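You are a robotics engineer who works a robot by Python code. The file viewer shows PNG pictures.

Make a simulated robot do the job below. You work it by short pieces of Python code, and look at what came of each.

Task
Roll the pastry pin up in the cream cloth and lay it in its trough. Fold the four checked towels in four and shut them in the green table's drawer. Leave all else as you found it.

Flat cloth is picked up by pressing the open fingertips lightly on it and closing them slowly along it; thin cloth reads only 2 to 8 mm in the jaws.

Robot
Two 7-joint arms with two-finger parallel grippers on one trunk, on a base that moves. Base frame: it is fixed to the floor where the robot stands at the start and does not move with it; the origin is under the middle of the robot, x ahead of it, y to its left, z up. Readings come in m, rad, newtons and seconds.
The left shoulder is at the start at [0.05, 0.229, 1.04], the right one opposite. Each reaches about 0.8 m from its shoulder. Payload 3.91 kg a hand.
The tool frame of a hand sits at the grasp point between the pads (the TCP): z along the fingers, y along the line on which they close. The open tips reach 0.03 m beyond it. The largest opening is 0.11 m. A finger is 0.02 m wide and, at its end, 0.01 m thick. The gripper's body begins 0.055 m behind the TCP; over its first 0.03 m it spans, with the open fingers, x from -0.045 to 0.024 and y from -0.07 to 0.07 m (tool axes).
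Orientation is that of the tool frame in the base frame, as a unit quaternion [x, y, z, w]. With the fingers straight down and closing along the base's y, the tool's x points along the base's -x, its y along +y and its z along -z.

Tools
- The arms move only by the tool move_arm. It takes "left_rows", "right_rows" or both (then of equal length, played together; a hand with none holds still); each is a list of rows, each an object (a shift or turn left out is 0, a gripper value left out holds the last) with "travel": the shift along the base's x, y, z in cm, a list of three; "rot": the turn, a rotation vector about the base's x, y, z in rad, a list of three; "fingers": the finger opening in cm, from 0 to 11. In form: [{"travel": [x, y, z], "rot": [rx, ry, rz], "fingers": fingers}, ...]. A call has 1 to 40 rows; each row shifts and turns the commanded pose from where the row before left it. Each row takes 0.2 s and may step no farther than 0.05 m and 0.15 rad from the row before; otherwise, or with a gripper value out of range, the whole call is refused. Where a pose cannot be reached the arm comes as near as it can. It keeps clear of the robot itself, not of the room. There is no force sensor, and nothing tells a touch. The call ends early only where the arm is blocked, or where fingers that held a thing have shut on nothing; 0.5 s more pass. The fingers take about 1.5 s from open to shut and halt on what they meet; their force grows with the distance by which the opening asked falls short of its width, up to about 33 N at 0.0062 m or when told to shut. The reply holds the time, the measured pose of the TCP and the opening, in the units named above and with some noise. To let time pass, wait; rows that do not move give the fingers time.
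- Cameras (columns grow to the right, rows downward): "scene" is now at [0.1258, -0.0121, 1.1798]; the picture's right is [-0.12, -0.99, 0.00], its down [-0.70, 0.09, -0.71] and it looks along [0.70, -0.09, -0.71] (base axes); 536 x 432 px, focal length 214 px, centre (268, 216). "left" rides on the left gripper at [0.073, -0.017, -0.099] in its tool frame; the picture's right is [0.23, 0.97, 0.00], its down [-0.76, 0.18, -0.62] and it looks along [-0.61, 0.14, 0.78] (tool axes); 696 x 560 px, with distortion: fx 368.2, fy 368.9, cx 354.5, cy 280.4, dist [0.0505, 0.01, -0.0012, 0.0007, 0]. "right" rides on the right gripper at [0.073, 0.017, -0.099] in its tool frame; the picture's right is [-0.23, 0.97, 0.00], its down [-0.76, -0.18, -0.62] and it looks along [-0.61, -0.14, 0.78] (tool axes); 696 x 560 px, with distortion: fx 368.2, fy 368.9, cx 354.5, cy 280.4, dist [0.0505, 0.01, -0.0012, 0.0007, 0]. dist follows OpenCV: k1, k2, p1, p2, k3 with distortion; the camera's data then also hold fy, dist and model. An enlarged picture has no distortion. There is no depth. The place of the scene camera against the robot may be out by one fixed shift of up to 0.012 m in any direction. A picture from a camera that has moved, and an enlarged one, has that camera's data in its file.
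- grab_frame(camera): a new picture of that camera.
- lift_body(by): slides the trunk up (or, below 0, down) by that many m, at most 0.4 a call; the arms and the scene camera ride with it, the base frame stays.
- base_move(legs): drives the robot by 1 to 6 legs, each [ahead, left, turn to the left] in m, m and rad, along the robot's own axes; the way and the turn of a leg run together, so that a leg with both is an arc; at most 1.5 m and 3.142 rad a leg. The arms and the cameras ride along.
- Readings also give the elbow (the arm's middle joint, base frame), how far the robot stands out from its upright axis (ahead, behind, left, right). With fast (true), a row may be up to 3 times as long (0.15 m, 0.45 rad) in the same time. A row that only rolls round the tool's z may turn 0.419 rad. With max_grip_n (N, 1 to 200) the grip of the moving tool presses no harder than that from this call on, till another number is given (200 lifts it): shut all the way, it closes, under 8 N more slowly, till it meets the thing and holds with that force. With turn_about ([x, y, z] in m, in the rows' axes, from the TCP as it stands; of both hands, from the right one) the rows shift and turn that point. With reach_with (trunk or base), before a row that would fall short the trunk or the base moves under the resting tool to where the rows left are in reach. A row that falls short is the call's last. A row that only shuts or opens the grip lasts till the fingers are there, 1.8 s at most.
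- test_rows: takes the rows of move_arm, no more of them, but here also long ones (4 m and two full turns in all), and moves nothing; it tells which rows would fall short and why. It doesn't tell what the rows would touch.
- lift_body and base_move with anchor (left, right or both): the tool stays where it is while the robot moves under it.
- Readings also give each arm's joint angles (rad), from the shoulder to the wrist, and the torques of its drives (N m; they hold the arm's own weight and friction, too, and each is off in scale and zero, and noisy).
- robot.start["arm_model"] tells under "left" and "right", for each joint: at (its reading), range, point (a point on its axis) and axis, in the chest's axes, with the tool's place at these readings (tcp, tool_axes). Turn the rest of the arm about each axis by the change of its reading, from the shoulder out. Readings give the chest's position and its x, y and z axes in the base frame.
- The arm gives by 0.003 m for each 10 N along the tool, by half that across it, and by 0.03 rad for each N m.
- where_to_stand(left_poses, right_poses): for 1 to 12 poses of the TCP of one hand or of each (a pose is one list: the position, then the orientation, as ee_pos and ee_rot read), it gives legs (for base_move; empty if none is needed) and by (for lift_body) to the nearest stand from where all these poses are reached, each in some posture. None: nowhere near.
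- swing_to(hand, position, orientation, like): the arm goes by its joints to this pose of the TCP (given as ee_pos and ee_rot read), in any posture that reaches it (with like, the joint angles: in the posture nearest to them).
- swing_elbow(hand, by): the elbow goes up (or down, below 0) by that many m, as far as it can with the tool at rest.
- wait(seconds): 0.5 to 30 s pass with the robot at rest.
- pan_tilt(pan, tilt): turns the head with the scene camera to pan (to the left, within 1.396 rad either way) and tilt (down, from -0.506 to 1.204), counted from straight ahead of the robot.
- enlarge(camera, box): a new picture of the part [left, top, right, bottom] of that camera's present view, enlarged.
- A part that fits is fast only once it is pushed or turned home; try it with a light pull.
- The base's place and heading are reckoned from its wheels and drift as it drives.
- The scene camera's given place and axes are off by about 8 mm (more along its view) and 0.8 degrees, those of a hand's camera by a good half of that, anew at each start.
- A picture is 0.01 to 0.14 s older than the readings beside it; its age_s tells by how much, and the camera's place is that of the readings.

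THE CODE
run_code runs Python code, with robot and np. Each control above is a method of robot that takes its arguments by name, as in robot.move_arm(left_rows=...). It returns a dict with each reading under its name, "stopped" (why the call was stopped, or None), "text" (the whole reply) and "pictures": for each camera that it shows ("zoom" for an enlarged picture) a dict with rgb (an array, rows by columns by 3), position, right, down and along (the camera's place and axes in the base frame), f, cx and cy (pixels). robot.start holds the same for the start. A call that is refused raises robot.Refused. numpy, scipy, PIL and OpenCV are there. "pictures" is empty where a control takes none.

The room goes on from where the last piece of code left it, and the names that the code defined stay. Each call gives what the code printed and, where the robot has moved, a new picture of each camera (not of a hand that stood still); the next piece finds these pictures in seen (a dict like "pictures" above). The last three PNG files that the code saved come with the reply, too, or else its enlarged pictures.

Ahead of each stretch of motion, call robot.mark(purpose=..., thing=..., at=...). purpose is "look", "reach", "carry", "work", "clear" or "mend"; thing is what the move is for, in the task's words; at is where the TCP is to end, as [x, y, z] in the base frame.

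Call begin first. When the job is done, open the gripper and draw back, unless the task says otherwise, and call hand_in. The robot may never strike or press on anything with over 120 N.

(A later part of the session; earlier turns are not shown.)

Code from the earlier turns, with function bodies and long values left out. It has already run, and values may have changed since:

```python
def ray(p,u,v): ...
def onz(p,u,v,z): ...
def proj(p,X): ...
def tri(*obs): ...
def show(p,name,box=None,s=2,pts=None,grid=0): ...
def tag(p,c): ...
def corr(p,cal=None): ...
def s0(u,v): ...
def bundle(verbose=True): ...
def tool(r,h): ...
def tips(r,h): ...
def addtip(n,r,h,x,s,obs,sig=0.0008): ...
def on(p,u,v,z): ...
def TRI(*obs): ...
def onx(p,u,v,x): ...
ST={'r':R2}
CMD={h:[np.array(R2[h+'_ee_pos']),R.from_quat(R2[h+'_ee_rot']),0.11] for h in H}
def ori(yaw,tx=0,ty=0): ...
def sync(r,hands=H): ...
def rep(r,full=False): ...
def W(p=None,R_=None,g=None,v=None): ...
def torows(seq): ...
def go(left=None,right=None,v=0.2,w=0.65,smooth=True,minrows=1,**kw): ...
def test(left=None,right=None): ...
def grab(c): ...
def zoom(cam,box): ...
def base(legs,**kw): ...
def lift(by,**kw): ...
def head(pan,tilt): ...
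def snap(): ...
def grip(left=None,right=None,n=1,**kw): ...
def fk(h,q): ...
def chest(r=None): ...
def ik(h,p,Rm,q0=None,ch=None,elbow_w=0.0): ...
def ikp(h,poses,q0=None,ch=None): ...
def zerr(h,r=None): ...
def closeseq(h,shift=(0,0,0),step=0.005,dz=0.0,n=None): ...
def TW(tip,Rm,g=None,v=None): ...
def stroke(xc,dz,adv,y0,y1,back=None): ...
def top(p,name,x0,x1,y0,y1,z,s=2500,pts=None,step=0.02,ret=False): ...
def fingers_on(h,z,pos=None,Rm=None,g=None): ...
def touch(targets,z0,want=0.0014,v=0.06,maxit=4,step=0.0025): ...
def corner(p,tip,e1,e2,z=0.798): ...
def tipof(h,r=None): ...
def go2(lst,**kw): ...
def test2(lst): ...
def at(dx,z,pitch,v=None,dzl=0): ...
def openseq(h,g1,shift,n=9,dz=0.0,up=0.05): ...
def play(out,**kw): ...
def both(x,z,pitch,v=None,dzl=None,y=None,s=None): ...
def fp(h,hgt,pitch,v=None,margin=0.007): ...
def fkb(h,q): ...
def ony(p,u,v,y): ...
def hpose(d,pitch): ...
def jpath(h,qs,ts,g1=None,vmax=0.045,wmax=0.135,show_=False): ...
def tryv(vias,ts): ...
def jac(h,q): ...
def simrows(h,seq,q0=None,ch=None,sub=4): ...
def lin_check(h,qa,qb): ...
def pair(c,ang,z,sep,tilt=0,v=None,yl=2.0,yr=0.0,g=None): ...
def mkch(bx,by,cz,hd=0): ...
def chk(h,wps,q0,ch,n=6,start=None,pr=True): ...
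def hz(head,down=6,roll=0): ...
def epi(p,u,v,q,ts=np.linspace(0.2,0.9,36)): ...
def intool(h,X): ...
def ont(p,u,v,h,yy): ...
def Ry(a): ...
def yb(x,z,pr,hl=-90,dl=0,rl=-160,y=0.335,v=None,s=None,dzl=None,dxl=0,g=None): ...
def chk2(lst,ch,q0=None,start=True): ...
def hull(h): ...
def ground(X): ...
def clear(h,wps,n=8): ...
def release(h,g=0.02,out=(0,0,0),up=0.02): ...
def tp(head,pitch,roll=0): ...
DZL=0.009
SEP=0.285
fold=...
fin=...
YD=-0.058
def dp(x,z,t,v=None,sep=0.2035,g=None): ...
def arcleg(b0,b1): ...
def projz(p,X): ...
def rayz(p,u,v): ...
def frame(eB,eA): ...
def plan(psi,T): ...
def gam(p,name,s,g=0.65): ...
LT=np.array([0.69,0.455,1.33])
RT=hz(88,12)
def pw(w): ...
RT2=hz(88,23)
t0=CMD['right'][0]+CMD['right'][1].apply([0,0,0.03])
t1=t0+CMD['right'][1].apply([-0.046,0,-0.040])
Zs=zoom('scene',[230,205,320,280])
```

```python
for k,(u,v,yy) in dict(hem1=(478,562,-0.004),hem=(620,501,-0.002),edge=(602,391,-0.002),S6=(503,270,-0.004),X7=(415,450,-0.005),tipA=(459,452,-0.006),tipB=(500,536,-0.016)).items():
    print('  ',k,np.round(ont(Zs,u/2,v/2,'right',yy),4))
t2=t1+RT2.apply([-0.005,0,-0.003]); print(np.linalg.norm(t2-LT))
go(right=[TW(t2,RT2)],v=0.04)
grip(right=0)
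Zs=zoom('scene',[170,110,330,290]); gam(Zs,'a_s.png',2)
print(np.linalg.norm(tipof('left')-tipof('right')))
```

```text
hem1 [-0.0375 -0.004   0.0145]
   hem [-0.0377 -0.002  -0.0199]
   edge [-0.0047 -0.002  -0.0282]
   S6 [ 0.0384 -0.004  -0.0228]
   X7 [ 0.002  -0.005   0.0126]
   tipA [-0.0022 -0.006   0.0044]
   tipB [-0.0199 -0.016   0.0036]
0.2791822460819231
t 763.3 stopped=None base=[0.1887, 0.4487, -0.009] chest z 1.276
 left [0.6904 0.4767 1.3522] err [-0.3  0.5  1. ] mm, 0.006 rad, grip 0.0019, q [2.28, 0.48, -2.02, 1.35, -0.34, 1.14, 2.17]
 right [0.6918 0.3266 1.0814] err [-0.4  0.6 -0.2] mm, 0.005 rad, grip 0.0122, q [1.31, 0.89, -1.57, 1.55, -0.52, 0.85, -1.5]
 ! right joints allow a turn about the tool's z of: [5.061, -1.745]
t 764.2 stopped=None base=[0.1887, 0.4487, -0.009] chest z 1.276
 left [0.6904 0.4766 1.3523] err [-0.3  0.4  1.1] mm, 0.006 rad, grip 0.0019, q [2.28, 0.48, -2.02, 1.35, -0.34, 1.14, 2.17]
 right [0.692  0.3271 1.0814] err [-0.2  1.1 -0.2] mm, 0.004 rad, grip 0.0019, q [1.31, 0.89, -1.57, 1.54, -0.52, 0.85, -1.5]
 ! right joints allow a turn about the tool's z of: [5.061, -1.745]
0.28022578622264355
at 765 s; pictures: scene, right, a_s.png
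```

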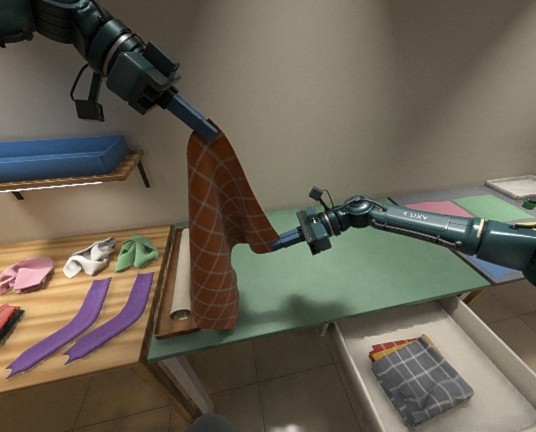

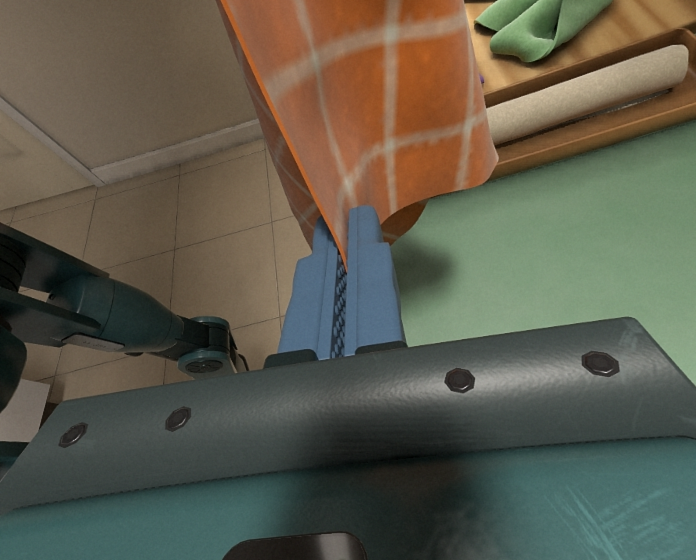

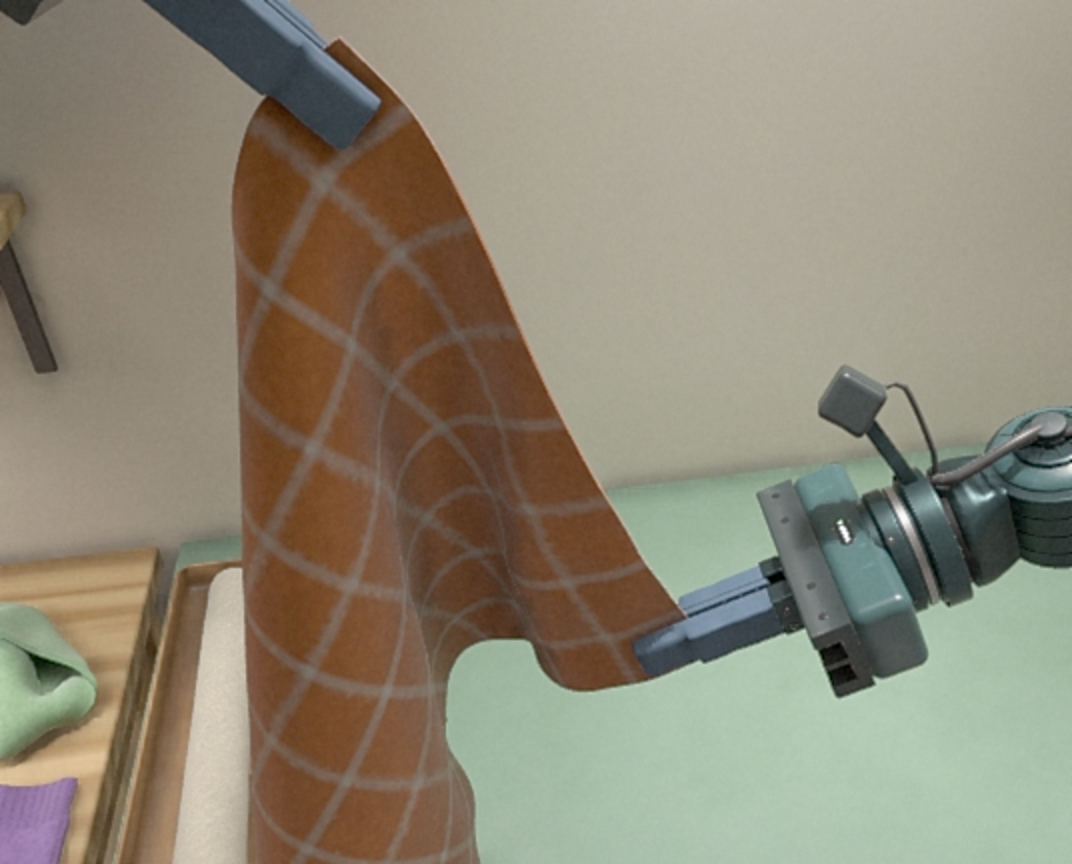

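```python
SEP=0.284; DZL=0.011
mid=(TW([0.66,0.48,1.295],hz(-91,22,-170)),TW([0.66,0.262,1.15],ori(89,10,40)))
lst=[mid,yb(0.61,1.235,18,y=0.338),yb(0.565,1.215,14,y=0.338)]
chk2(lst,chest()); rr=test2(lst)
if 'every row' in rr['text']:
    robot.mark(purpose="work", thing="orange checked towel", at=[0.558,0.196,1.244])
    go2(lst,v=0.16,w=0.6)
    Zs=zoom('scene',[130,130,400,400]); gam(Zs,'a_s.png',2)
```

```text
left [0.66  0.508 1.306] [ 2.02  0.84 -1.86  1.71 -0.24  0.84  1.79] [np.float64(0.0), np.float64(0.0), array([0.447, 0.893, 1.368])]
  left [0.61  0.51  1.246] [ 1.5   1.04 -1.58  1.98  0.01  0.62  1.13] [np.float64(0.0), np.float64(0.0), array([0.42 , 0.932, 1.263])]
  left [0.565 0.51  1.226] [ 1.43  1.13 -1.58  2.15  0.01  0.54  1.06] [np.float64(0.0), np.float64(0.0), array([0.396, 0.947, 1.254])]
  right [0.655 0.243 1.173] [ 1.79  1.14 -1.71  1.86 -1.    1.03 -0.98] [np.float64(0.0), np.float64(0.0), array([ 0.383, -0.057,  1.305])]
  right [0.601 0.196 1.264] [ 2.21  1.06 -1.72  2.07 -1.37  1.61 -0.58] [np.float64(0.0), np.float64(0.0), array([ 0.376, -0.044,  1.373])]
  right [0.558 0.196 1.244] [ 2.22  1.13 -1.72  2.2  -1.31  1.64 -0.51] [np.float64(0.0), np.float64(0.0), array([ 0.36 , -0.055,  1.363])]
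every row is in reach
Traceback (most recent call last):
  File "code260", line 5, in <module>
    if 'every row' in rr['text']:
                      ~~^^^^^^^^
TypeError: 'NoneType' object is not subscriptable
at 765 s; pictures: scene
```

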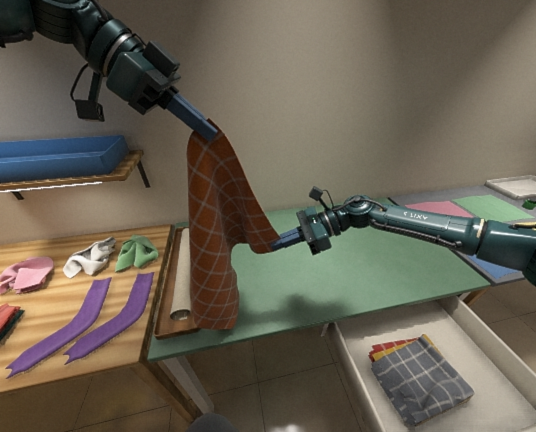

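```python
robot.mark(purpose="work", thing="orange checked towel", at=[0.558,0.196,1.244])
go2(lst,v=0.16,w=0.6)
_=zoom('scene',[130,130,400,400]);Zs=zoom('scene',[130,130,400,400]); gam(Zs,'a_s.png',2)
```

```text
t 767.9 stopped=None base=[0.1887, 0.4487, -0.009] chest z 1.275
 left [0.5652 0.5108 1.2263] err [0.2 0.8 0.3] mm, 0.002 rad, grip 0.0019, q [1.42, 1.13, -1.57, 2.15, 0.0, 0.55, 1.07]
 right [0.5579 0.1967 1.2444] err [0.2 0.7 0.3] mm, 0.006 rad, grip 0.0019, q [2.24, 1.13, -1.74, 2.2, -1.3, 1.63, -0.51]
 ! left joints allow a turn about the tool's z of: [5.061, -2.618] | right joints allow a turn about the tool's z of: [3.491, -2.443]
at 770 s; pictures: scene, right, left, a_s.png
```

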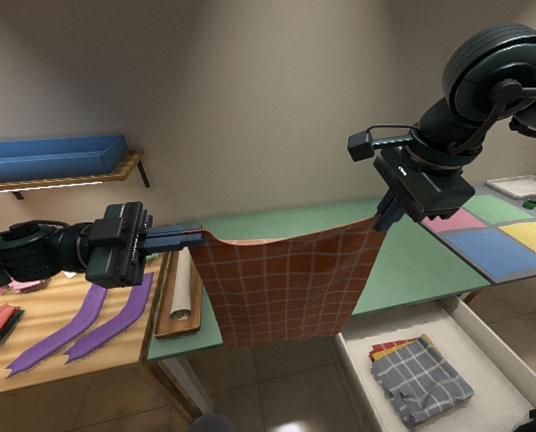

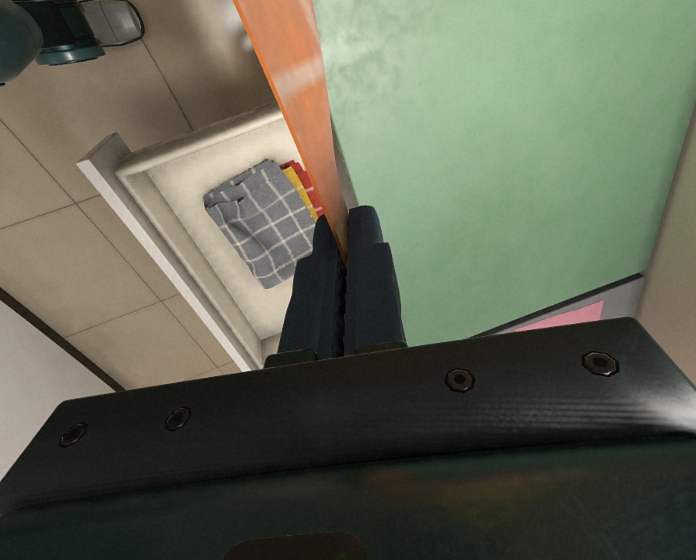

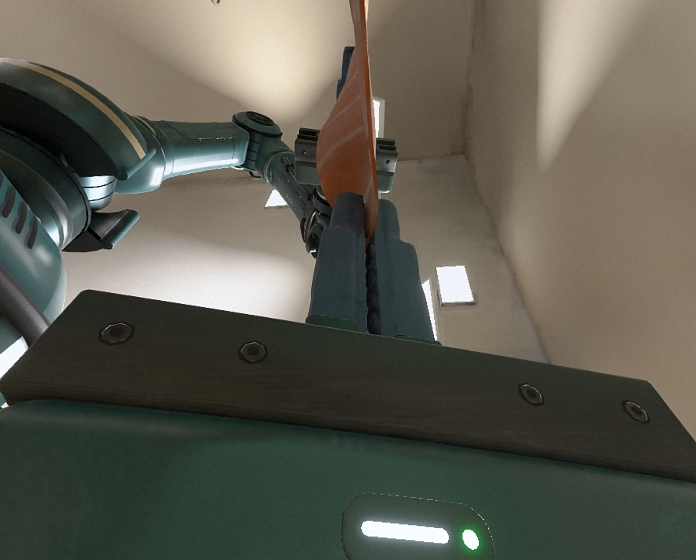

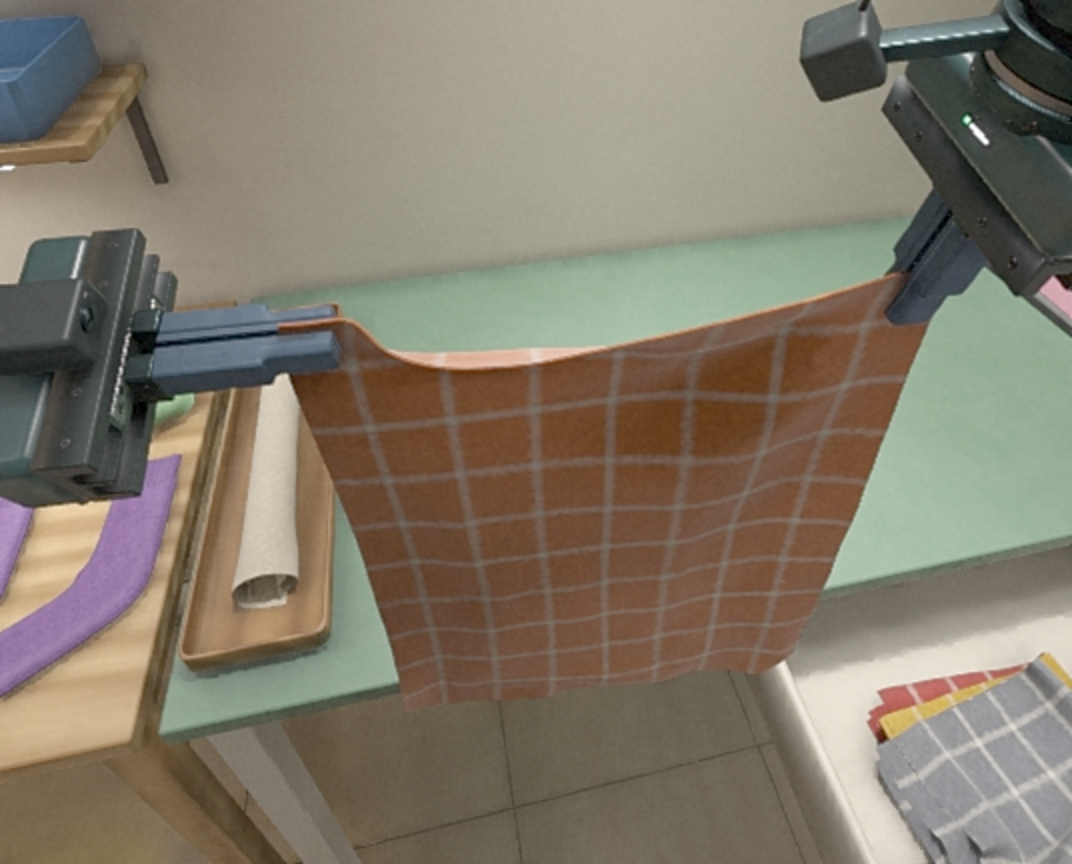

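```python
SEP=0.286
robot.mark(purpose="work", thing="orange checked towel", at=[0.86,0.195,1.046])
lift(-0.145)
lay=[yb(0.66,1.06,22,y=0.338),yb(0.765,1.005,30,hl=-82,y=0.338),yb(0.835,1.0,34,hl=-73,y=0.338),yb(0.88,1.022,37,hl=-67,y=0.338)]
chk2(lay,chest())
rr=test([a for a,c in lay],[c for a,c in lay])
if 'every row' in rr['text']:
    go2(lay,v=0.12)
    _=zoom('scene',[150,180,400,380]);Zs=zoom('scene',[150,180,400,380]); gam(Zs,'a_s.png',2)
    top(grab('scene'),'a_top.png',0.55,0.95,0.10,0.60,0.799,s=1800)
```

```text
t 772.3 stopped=None base=[0.1887, 0.4487, -0.009] chest z 1.132
 left [0.5647 0.511  1.0826] err [0. 0. 0.] mm, 0.000 rad, grip 0.0019, q [1.44, 1.13, -1.6, 2.15, 0.02, 0.55, 1.05]
 right [0.5577 0.1972 1.1004] err [0. 0. 0.] mm, 0.000 rad, grip 0.0019, q [2.26, 1.13, -1.77, 2.2, -1.3, 1.62, -0.51]
  left [0.66  0.511 1.071] [ 1.44  0.92 -1.6   1.75  0.02  0.74  1.06] [np.float64(0.0), np.float64(0.0), array([0.447, 0.91 , 1.106])]
  left [0.761 0.511 1.016] [ 1.34  0.71 -1.57  1.33  0.05  0.8   0.96] [np.float64(0.0), np.float64(0.0), array([0.488, 0.86 , 1.075])]
  left [0.826 0.51  1.011] [ 1.33  0.58 -1.55  1.1   0.07  0.75  0.95] [np.float64(0.0), np.float64(0.0), array([0.508, 0.827, 1.068])]
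  left [0.868 0.509 1.033] [ 1.38  0.5  -1.54  0.97  0.08  0.7   0.99] [np.float64(0.0), np.float64(0.0), array([0.522, 0.804, 1.079])]
  right [0.649 0.195 1.088] [ 2.15  1.02 -1.82  2.   -1.51  1.45 -0.61] [np.float64(0.0), np.float64(0.0), array([ 0.391, -0.037,  1.226])]
  right [0.75  0.195 1.031] [ 1.96  0.89 -1.89  1.76 -1.74  1.17 -0.66] [np.float64(0.0), np.float64(0.0), array([ 0.436, -0.011,  1.207])]
  right [0.818 0.195 1.025] [ 1.88  0.75 -1.88  1.5  -1.76  1.06 -0.75] [np.float64(0.0), np.float64(0.0), array([0.469, 0.019, 1.2  ])]
  right [0.862 0.195 1.046] [ 1.87  0.65 -1.85  1.29 -1.72  1.02 -0.86] [np.float64(0.0), np.float64(0.0), array([0.488, 0.043, 1.202])]
every row is in reach
t 776.3 stopped=None base=[0.1887, 0.4487, -0.009] chest z 1.131
 left [0.8689 0.5087 1.033 ] err [0.6 0.1 0. ] mm, 0.004 rad, grip 0.0019, q [1.38, 0.49, -1.54, 0.96, 0.06, 0.7, 1.0]
 right [0.8619 0.1952 1.0451] err [-0.   0.2 -0.9] mm, 0.004 rad, grip 0.0019, q [1.86, 0.65, -1.84, 1.29, -1.74, 1.03, -0.85]
 ! left joints allow a turn about the tool's z of: [4.538, -2.269] | right joints allow a turn about the tool's z of: [3.84, -2.094]
at 777 s; pictures: scene, right, left, a_s.png, a_top.png
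```

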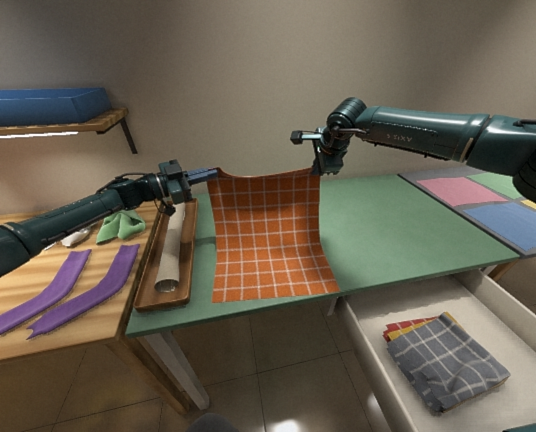

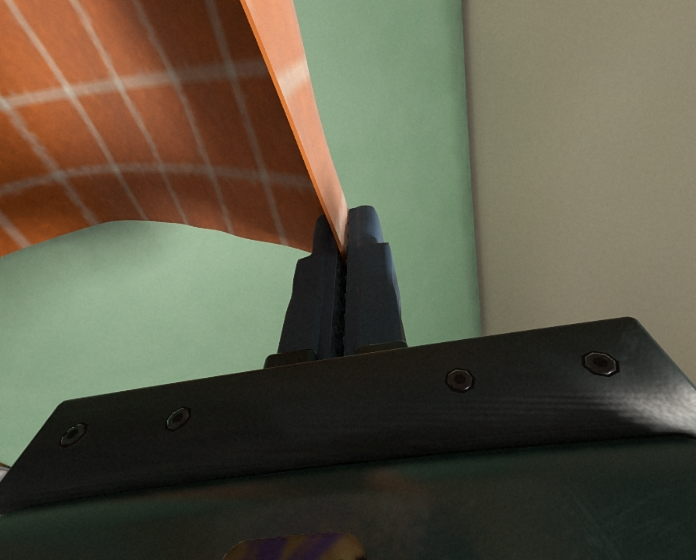

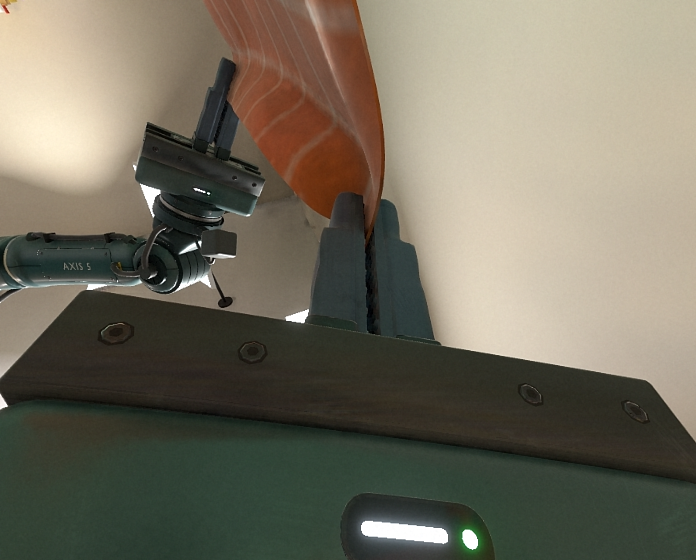

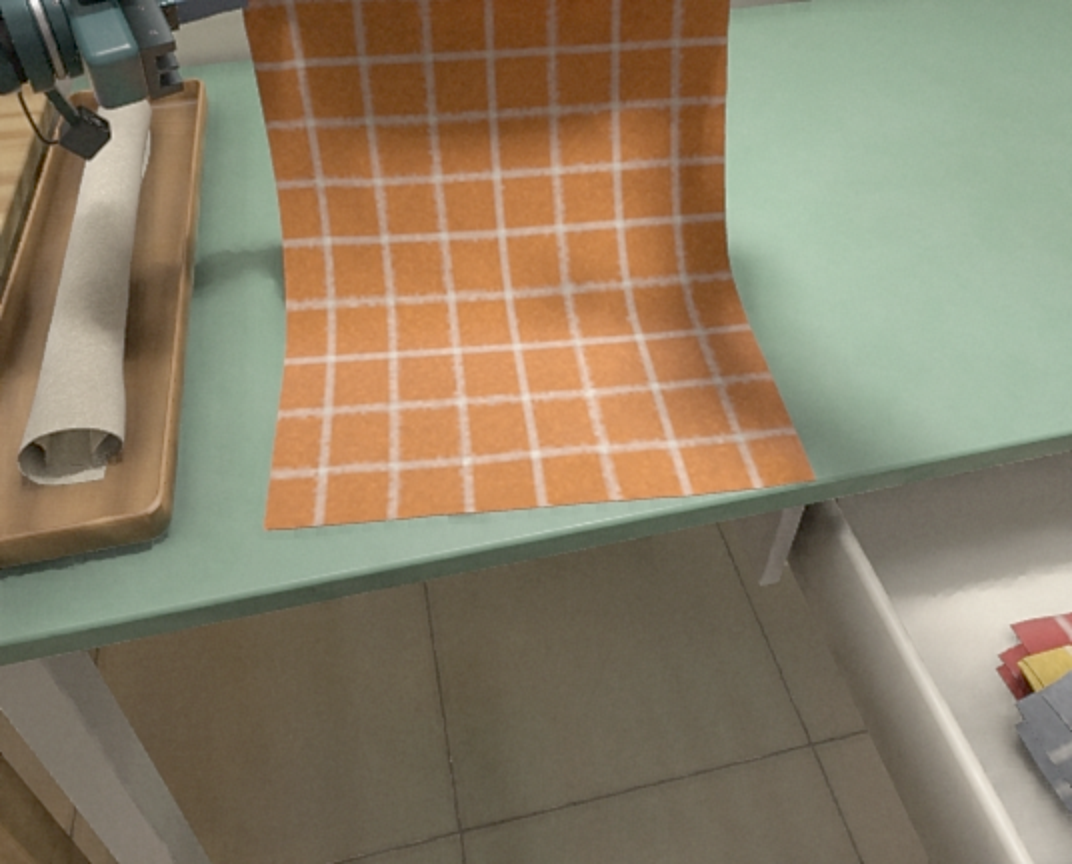

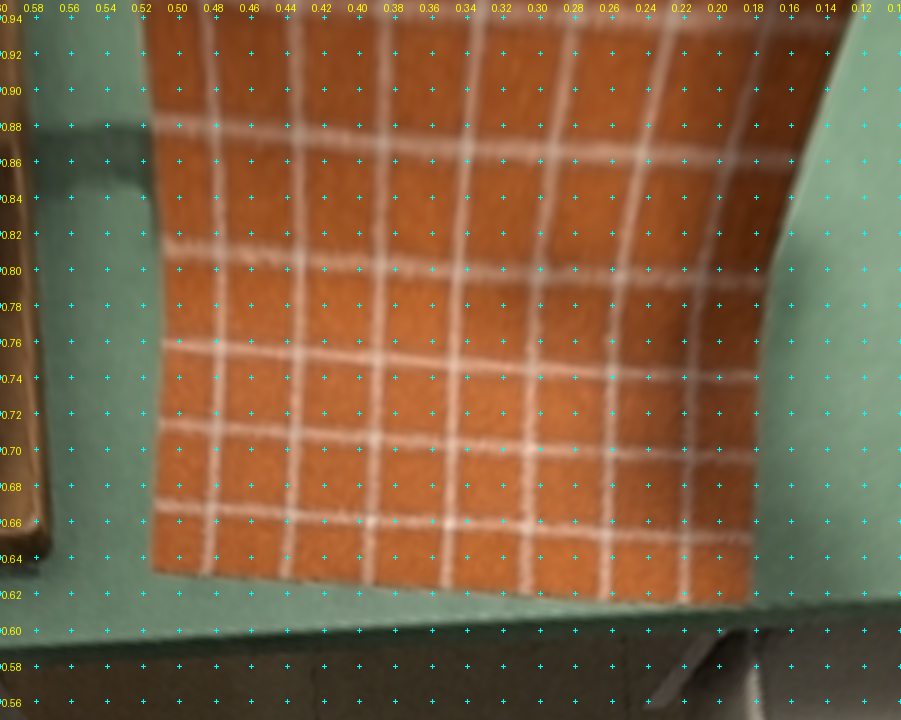

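```python
def shf(w,d): return dict(p=w['p']+np.array(d),R=w['R'],g=w['g'],v=w['v'])
dL=[(0.008,0.002,0),(0.010,0.004,0),(0.012,0.006,0),(0.012,0.008,0.001)]; dR=[(0.004,0.002,0),(0.003,0.004,0),(0.003,0.006,0),(0.003,0.008,0)]
foldO=[(shf(a,dl),shf(c,dr)) for (a,c),dl,dr in zip(fold,dL,dR)]
finO=[(shf(a,(0.012,0.0085,0.001)),shf(c,(0.003,0.0075,0))) for a,c in fin]
chk2(foldO+finO,chest())
clear('left',[a for a,c in foldO+finO]); clear('right',[c for a,c in foldO+finO])
rr=test([a for a,c in foldO+finO],[c for a,c in foldO+finO])
if 'every row' in rr['text']:
    robot.mark(purpose="work", thing="orange checked towel", at=[0.675,0.204,0.856])
    go2(foldO,v=0.12,w=0.55)
    _=zoom('scene',[150,180,400,380]);Zs=zoom('scene',[150,180,400,380]); gam(Zs,'a_s.png',2)
    top(Zs,'a_top.png',0.55,0.95,0.10,0.60,0.799,s=1800)
```

```text
left [0.865 0.509 0.984] [ 1.34  0.42 -1.57  0.8  -0.02  0.86  0.84] [np.float64(0.0), np.float64(0.0), array([0.528, 0.783, 1.065])]
  left [0.805 0.51  0.953] [ 1.47  0.5  -1.75  1.   -0.3   0.94  0.71] [np.float64(0.0), np.float64(0.0), array([0.524, 0.807, 1.1  ])]
  left [0.741 0.506 0.896] [ 1.6   0.52 -1.96  1.27 -0.63  0.86  0.6 ] [np.float64(0.0), np.float64(0.0), array([0.524, 0.812, 1.132])]
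  left [0.696 0.502 0.856] [ 1.68  0.49 -2.11  1.46 -0.86  0.75  0.58] [np.float64(0.0), np.float64(0.0), array([0.526, 0.805, 1.151])]
  left [0.672 0.502 0.85 ] [ 1.71  0.51 -2.16  1.57 -0.91  0.68  0.64] [np.float64(0.0), np.float64(0.0), array([0.523, 0.81 , 1.158])]
  left [0.671 0.501 0.835] [ 1.68  0.5  -2.16  1.56 -0.92  0.66  0.63] [np.float64(0.0), np.float64(0.0), array([0.525, 0.807, 1.15 ])]
  right [0.852 0.196 0.996] [ 1.79  0.68 -1.87  1.35 -1.8   0.97 -0.78] [np.float64(0.0), np.float64(0.0), array([0.488, 0.036, 1.181])]
  right [0.782 0.198 0.959] [ 1.79  0.85 -1.93  1.71 -1.99  0.98 -0.53] [np.float64(0.0), np.float64(0.0), array([ 0.455, -0.003,  1.173])]
  right [0.717 0.201 0.896] [ 1.68  0.96 -1.99  1.97 -2.3   0.97 -0.27] [np.float64(0.0), np.float64(0.0), array([ 0.431, -0.027,  1.145])]
  right [0.675 0.204 0.856] [ 1.57  1.01 -2.03  2.09 -2.53  0.99 -0.1 ] [np.float64(0.0), np.float64(0.0), array([ 0.419, -0.036,  1.123])]
  right [0.652 0.204 0.85 ] [ 1.55  1.05 -2.04  2.16 -2.59  1.02 -0.06] [np.float64(0.0), np.float64(0.0), array([ 0.41 , -0.042,  1.119])]
  right [0.65  0.204 0.836] [ 1.52  1.03 -2.05  2.15 -2.64  1.01 -0.03] [np.float64(0.0), np.float64(0.0), array([ 0.412, -0.04 ,  1.113])]
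   left [0.865 0.509 0.984] clear 0.045 [0.852 0.605 0.892]
   left [0.805 0.51  0.953] clear 0.045 [0.851 0.61  0.892]
   left [0.741 0.506 0.896] clear 0.037 [0.744 0.598 0.884]
   left [0.696 0.502 0.856] clear 0.027 [0.734 0.595 0.874]
   left [0.672 0.502 0.85 ] clear 0.032 [0.699 0.59  0.86 ]
   left [0.671 0.501 0.835] clear 0.018 [0.698 0.589 0.846]
   right [0.852 0.196 0.996] clear 0.203 [0.763 0.151 1.   ]
   right [0.782 0.198 0.959] clear 0.166 [0.693 0.153 0.963]
   right [0.717 0.201 0.896] clear 0.101 [0.628 0.156 0.898]
   right [0.675 0.204 0.856] clear 0.069 [0.596 0.158 0.866]
   right [0.652 0.204 0.85 ] clear 0.096 [0.618 0.159 0.893]
   right [0.65  0.204 0.836] clear 0.082 [0.616 0.159 0.879]
every row is in reach
t 781.5 stopped=None base=[0.1887, 0.4487, -0.009] chest z 1.129
 left [0.6961 0.5019 0.8557] err [-0.3 -0.4 -0.7] mm, 0.002 rad, grip 0.0019, q [1.68, 0.49, -2.11, 1.47, -0.85, 0.75, 0.57]
 right [0.6745 0.204  0.8543] err [-0.   0.5 -1.3] mm, 0.009 rad, grip 0.0019, q [1.6, 1.0, -2.05, 2.09, -2.51, 0.99, -0.09]
 ! left joints allow a turn about the tool's z of: [3.665, -2.793] | right joints allow a turn about the tool's z of: [4.189, -3.142]
at 782 s; pictures: scene, right, left, a_s.png, a_top.png
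```

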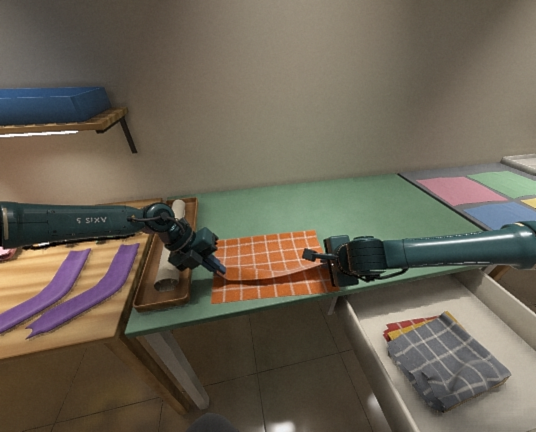

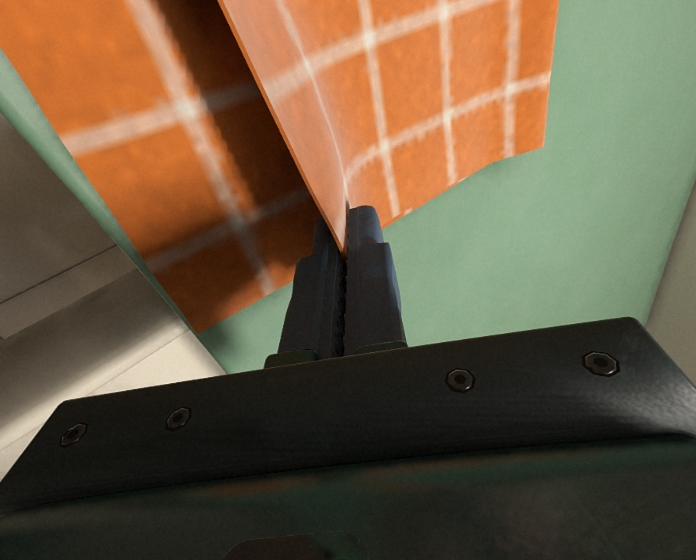

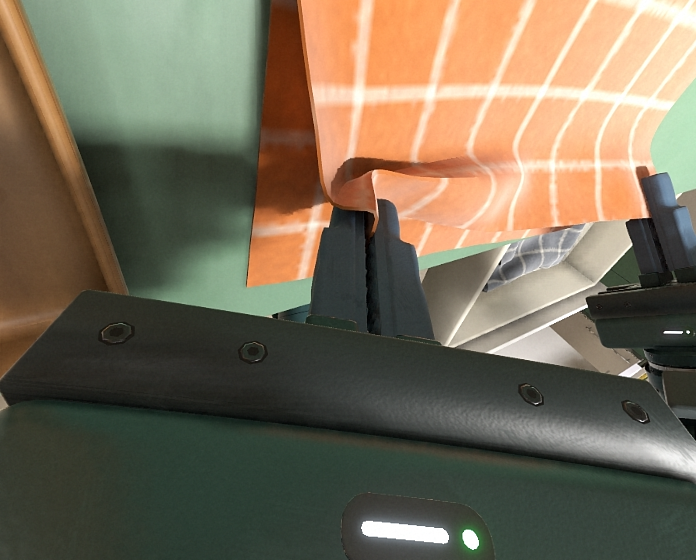

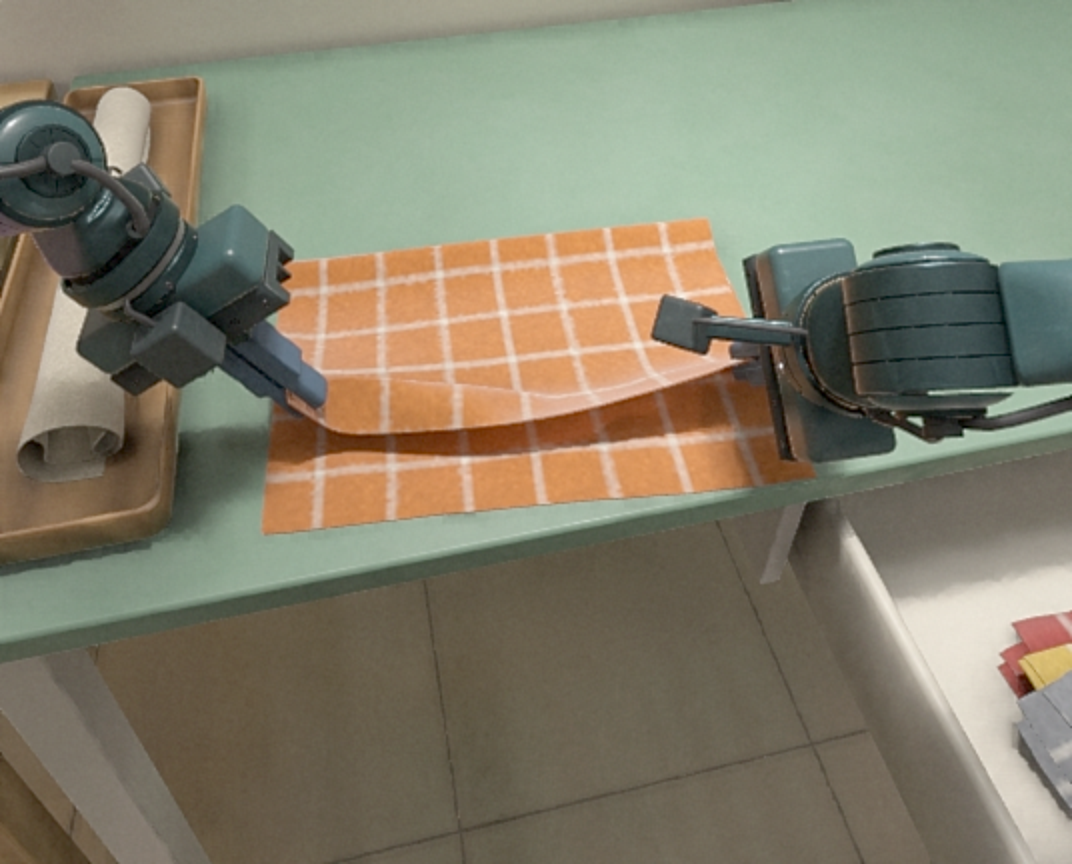

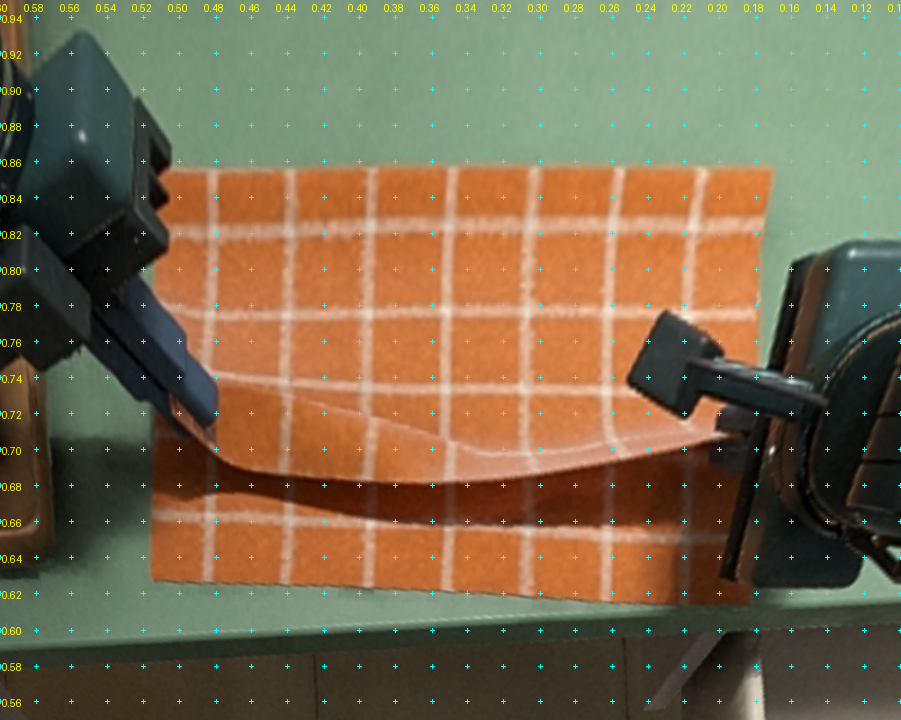

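```python
pl=grab('left'); pr_=grab('right')
cL=on(pl,247,287,0.799); cR=on(pr_,197,334,0.799)
print(cL,cR,on(pl,262,110,0.799),on(pr_,290,285,0.799),on(pr_,60,135,0.799))
for a,c in finO: print('  L',pw(a),'\n  R',pw(c))
```

```text
[0.63632863 0.52205034 0.799     ] [0.62383009 0.17880842 0.799     ] [0.72378798 0.52006004 0.799     ] [0.67018485 0.17465364 0.799     ] [0.62640836 0.26269949 0.799     ]
  L tip [0.671  0.4865 0.824 ] z [-0.04 -0.51 -0.86] x [ 1.   -0.03 -0.04] g None v 0.06 
  R tip [0.67   0.2035 0.826 ] z [ 0.62  0.   -0.79] x [0. 1. 0.] g None v 0.06
  L tip [0.67   0.486  0.8095] z [-0.04 -0.51 -0.86] x [ 1.   -0.03 -0.04] g None v 0.06 
  R tip [0.668  0.204  0.8125] z [ 0.62  0.   -0.79] x [0. 1. 0.] g None v 0.06
at 782 s; pictures: none, as the robot has not moved
```

```python
finO=[(shf(a,(0.008,0.0095,0.001)),shf(c,(0.004,0.0075,0))) for a,c in fin]
robot.mark(purpose="work", thing="orange checked towel", at=[0.651,0.204,0.836])
go2(finO,v=0.06)
robot.mark(purpose="clear", thing="orange checked towel", at=[0.61,0.204,0.90])
go(left=release('left',out=(0,0.022,0),up=0.016),right=release('right',out=(-0.027,0,0),up=0.012))
_=zoom('scene',[150,180,400,380]);Zs=zoom('scene',[150,180,400,380]); gam(Zs,'a_s.png',2)
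top(Zs,'a_top.png',0.55,0.95,0.10,0.60,0.801,s=1800)
```

```text
t 783.1 stopped=None base=[0.1887, 0.4487, -0.009] chest z 1.129
 left [0.6676 0.5028 0.8348] err [ 0.3  0.4 -0.4] mm, 0.004 rad, grip 0.0019, q [1.7, 0.5, -2.19, 1.58, -0.9, 0.64, 0.63]
 right [0.6508 0.204  0.8352] err [ 0.3 -0.  -0.9] mm, 0.009 rad, grip 0.0019, q [1.54, 1.02, -2.07, 2.14, -2.62, 1.01, -0.02]
 ! left joints allow a turn about the tool's z of: [3.84, -2.793] | right joints allow a turn about the tool's z of: [4.014, -3.316]
t 785.6 stopped=None base=[0.1887, 0.4487, -0.009] chest z 1.130
 left [0.6675 0.5207 0.9009] err [ 0.2 -0.4  0.1] mm, 0.007 rad, grip 0.0289, q [1.84, 0.59, -2.16, 1.67, -0.87, 0.75, 0.66]
 right [0.6257 0.2042 0.8981] err [ 0.5  0.2 -0.6] mm, 0.004 rad, grip 0.0292, q [1.69, 1.13, -2.04, 2.32, -2.47, 1.12, -0.1]
 ! left joints allow a turn about the tool's z of: [3.84, -2.793] | right joints allow a turn about the tool's z of: [3.316, -3.142]
at 786 s; pictures: scene, right, left, a_s.png, a_top.png
```

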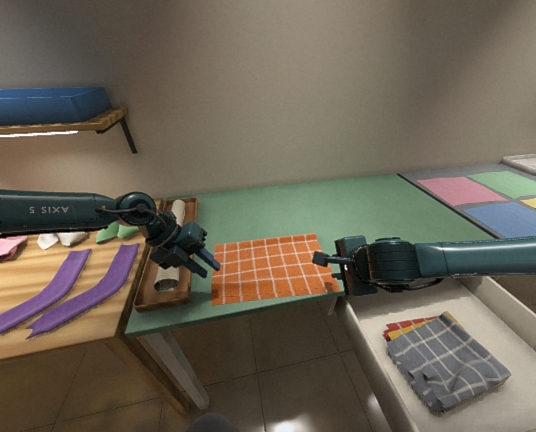

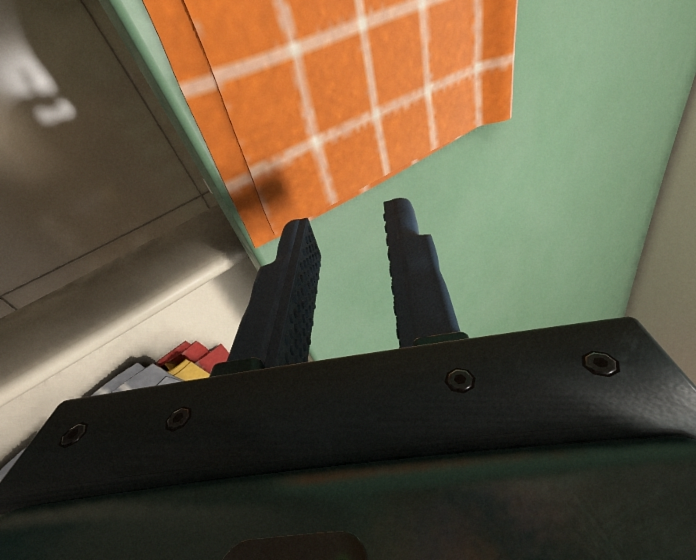

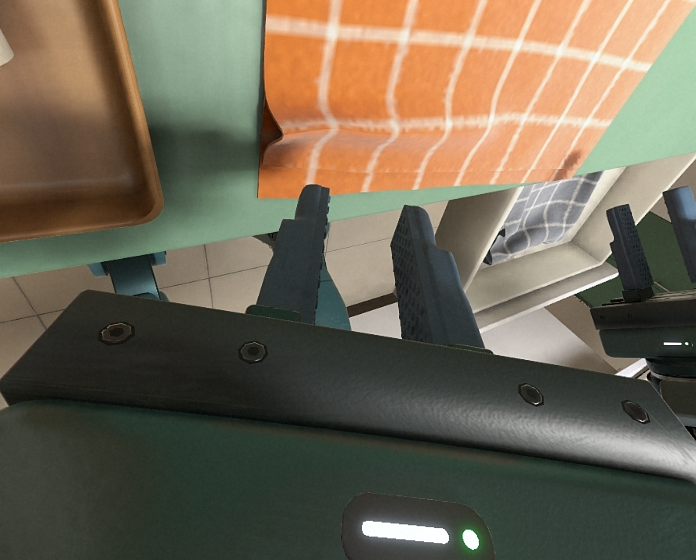

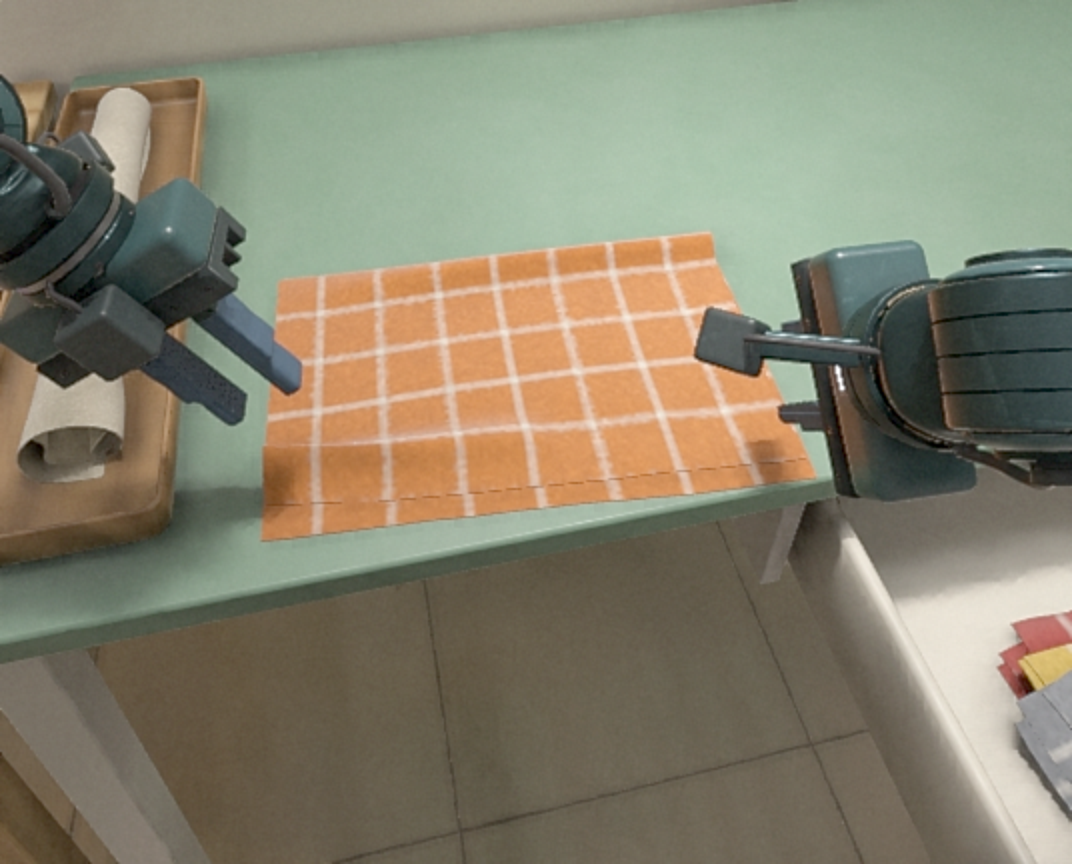

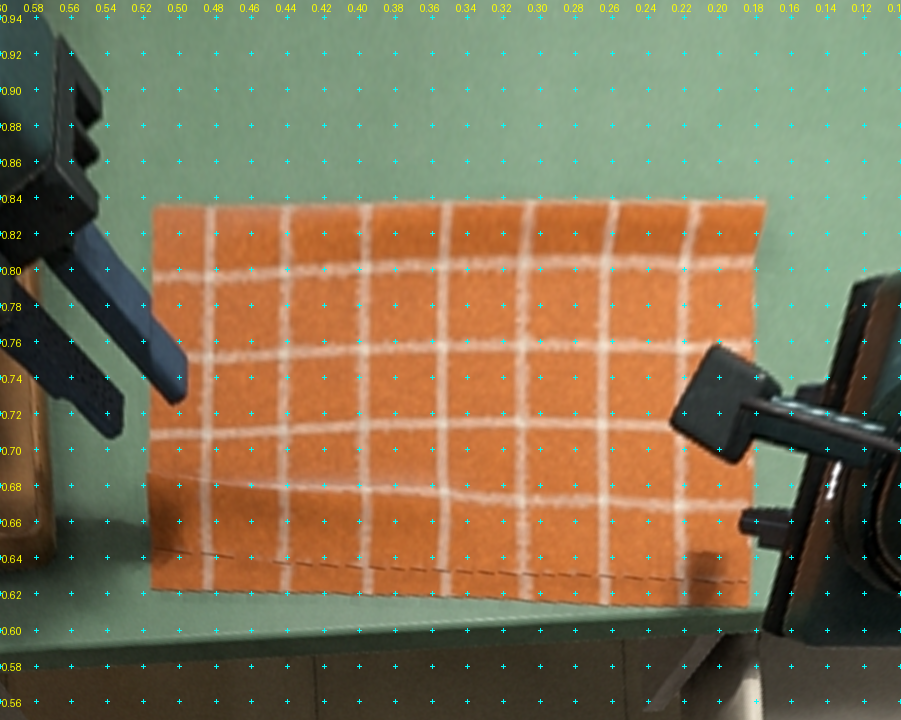

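```python
hov=[(W([0.65,0.46,0.915],ori(0,0,-14),g=0.056),W([0.75,0.21,0.925],ori(50,22),g=0.058)),
     (W([0.632,0.39,0.89],ori(0),g=0.056),W([0.815,0.29,0.90],ori(10,5),g=0.058)),
     (W([0.628,0.356,0.862],ori(-1),g=0.056),W([0.826,0.351,0.865],ori(-1),g=0.058))]
chk2(hov,chest())
clear('left',[a for a,c in hov]); clear('right',[c for a,c in hov])
rr=test([a for a,c in hov],[c for a,c in hov])
```

```text
left [0.65  0.46  0.915] [ 2.03  0.24 -2.27  1.66 -0.96  0.79  1.04] [np.float64(0.0), np.float64(0.0), array([0.524, 0.732, 1.252])]
  left [0.632 0.39  0.89 ] [ 1.99 -0.13 -2.28  1.44 -0.93  0.95  1.21] [np.float64(0.0), np.float64(0.0), array([0.528, 0.62 , 1.244])]
  left [0.628 0.356 0.862] [ 1.91 -0.23 -2.29  1.32 -0.94  0.95  1.21] [np.float64(0.0), np.float64(0.0), array([0.529, 0.587, 1.216])]
  right [0.75  0.21  0.925] [ 1.69  0.81 -1.82  1.67 -1.81  1.15  0.05] [np.float64(0.0), np.float64(0.0), array([0.465, 0.004, 1.151])]
  right [0.815 0.29  0.9  ] [ 1.57  0.32 -1.73  0.93 -1.52  1.37  0.43] [np.float64(0.0), np.float64(0.0), array([0.541, 0.139, 1.126])]
  right [0.826 0.351 0.865] [ 1.48 -0.02 -1.72  0.43 -1.48  1.42  0.46] [np.float64(0.0), np.float64(0.0), array([0.549, 0.242, 1.097])]
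   left [0.65  0.46  0.915] clear 0.069 [0.692 0.601 0.916]
   left [0.632 0.39  0.89 ] clear 0.148 [0.656 0.46  0.945]
   left [0.628 0.356 0.862] clear 0.120 [0.653 0.426 0.917]
   right [0.75  0.21  0.925] clear 0.128 [0.604 0.198 0.925]
   right [0.815 0.29  0.9  ] clear 0.149 [0.663 0.238 0.946]
   right [0.826 0.351 0.865] clear 0.123 [0.782 0.422 0.92 ]
every row is in reach
at 786 s; pictures: scene
```

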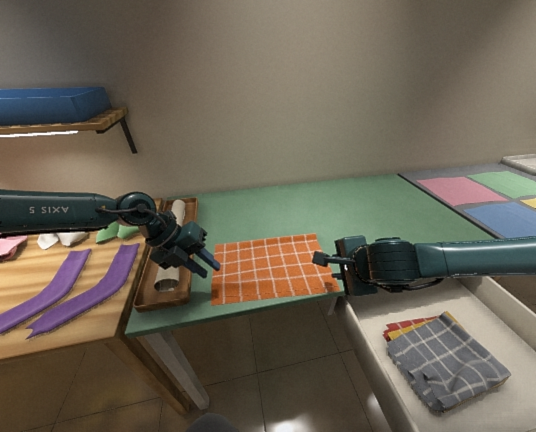

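```python
for tl in (0,5,8):
    h3=[c for a,c in hov[:2]]+[TW([0.826,0.351,0.835],ori(-1,tl),g=0.058),TW([0.826,0.351,0.799],ori(-1,tl),g=0.058)]
    chk('right',h3[2:],[1.57,0.32,-1.73,0.93,-1.52,1.37,0.43],chest())
print(ST['r']['right_elbow'],ST['r']['left_elbow'])
```

```text
right [0.826 0.351 0.865] [ 1.47 -0.02 -1.71  0.43 -1.48  1.42  0.46] [np.float64(0.0), np.float64(0.0), array([0.549, 0.242, 1.097])]
  right [0.826 0.351 0.829] [ 1.4  -0.1  -1.72  0.26 -1.49  1.38  0.37] [np.float64(0.0), np.float64(0.0), array([0.543, 0.267, 1.076])]
  right [0.823 0.351 0.865] [ 1.5   0.11 -1.74  0.71 -1.53  1.33  0.62] [np.float64(0.0), np.float64(0.0), array([0.55 , 0.203, 1.104])]
  right [0.823 0.351 0.829] [ 1.43  0.07 -1.75  0.64 -1.55  1.27  0.59] [np.float64(0.0), np.float64(0.0), array([0.548, 0.213, 1.084])]
  right [0.822 0.351 0.865] [ 1.51  0.16 -1.75  0.82 -1.57  1.28  0.69] [np.float64(0.0), np.float64(0.0), array([0.549, 0.187, 1.106])]
  right [0.822 0.351 0.829] [ 1.44  0.13 -1.77  0.76 -1.59  1.22  0.67] [np.float64(0.0), np.float64(0.0), array([0.548, 0.196, 1.087])]
[0.3882, -0.0551, 1.139] [0.5061, 0.832, 1.191]
at 786 s; pictures: none, as the robot has not moved
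```

```python
hov[1]=(hov[1][0],W([0.81,0.29,0.90],ori(10,9),g=0.058))
hov[2]=(hov[2][0],TW([0.826,0.351,0.837],ori(-1,6),g=0.058))
rr=test([a for a,c in hov],[c for a,c in hov])
if 'every row' in rr['text']:
    robot.mark(purpose="reach", thing="middle of the orange checked towel", at=[0.628,0.356,0.862])
    go2(hov,v=0.15,w=0.6)
    pl=grab('left'); pr_=grab('right')
    top(pl,'a_tl.png',0.59,0.71,0.27,0.44,0.799,s=5000,step=0.01)
    top(pr_,'a_tr.png',0.77,0.89,0.27,0.44,0.806,s=5000,step=0.01)
```

```text
every row is in reach
t 789.5 stopped=None base=[0.1887, 0.4486, -0.009] chest z 1.131
 left [0.6285 0.3568 0.8617] err [ 0.5  0.8 -0.3] mm, 0.004 rad, grip 0.0567, q [1.82, -0.17, -2.17, 1.33, -1.12, 1.04, 1.28]
 right [0.8224 0.3506 0.8657] err [-0.5 -0.4 -1.1] mm, 0.007 rad, grip 0.0583, q [1.5, 0.13, -1.75, 0.75, -1.53, 1.3, 0.64]
 ! left joints allow a turn about the tool's z of: [4.363, -1.92] | right joints allow a turn about the tool's z of: [2.269, -3.491]
at 789 s; pictures: scene, right, left, a_tl.png, a_tr.png
```

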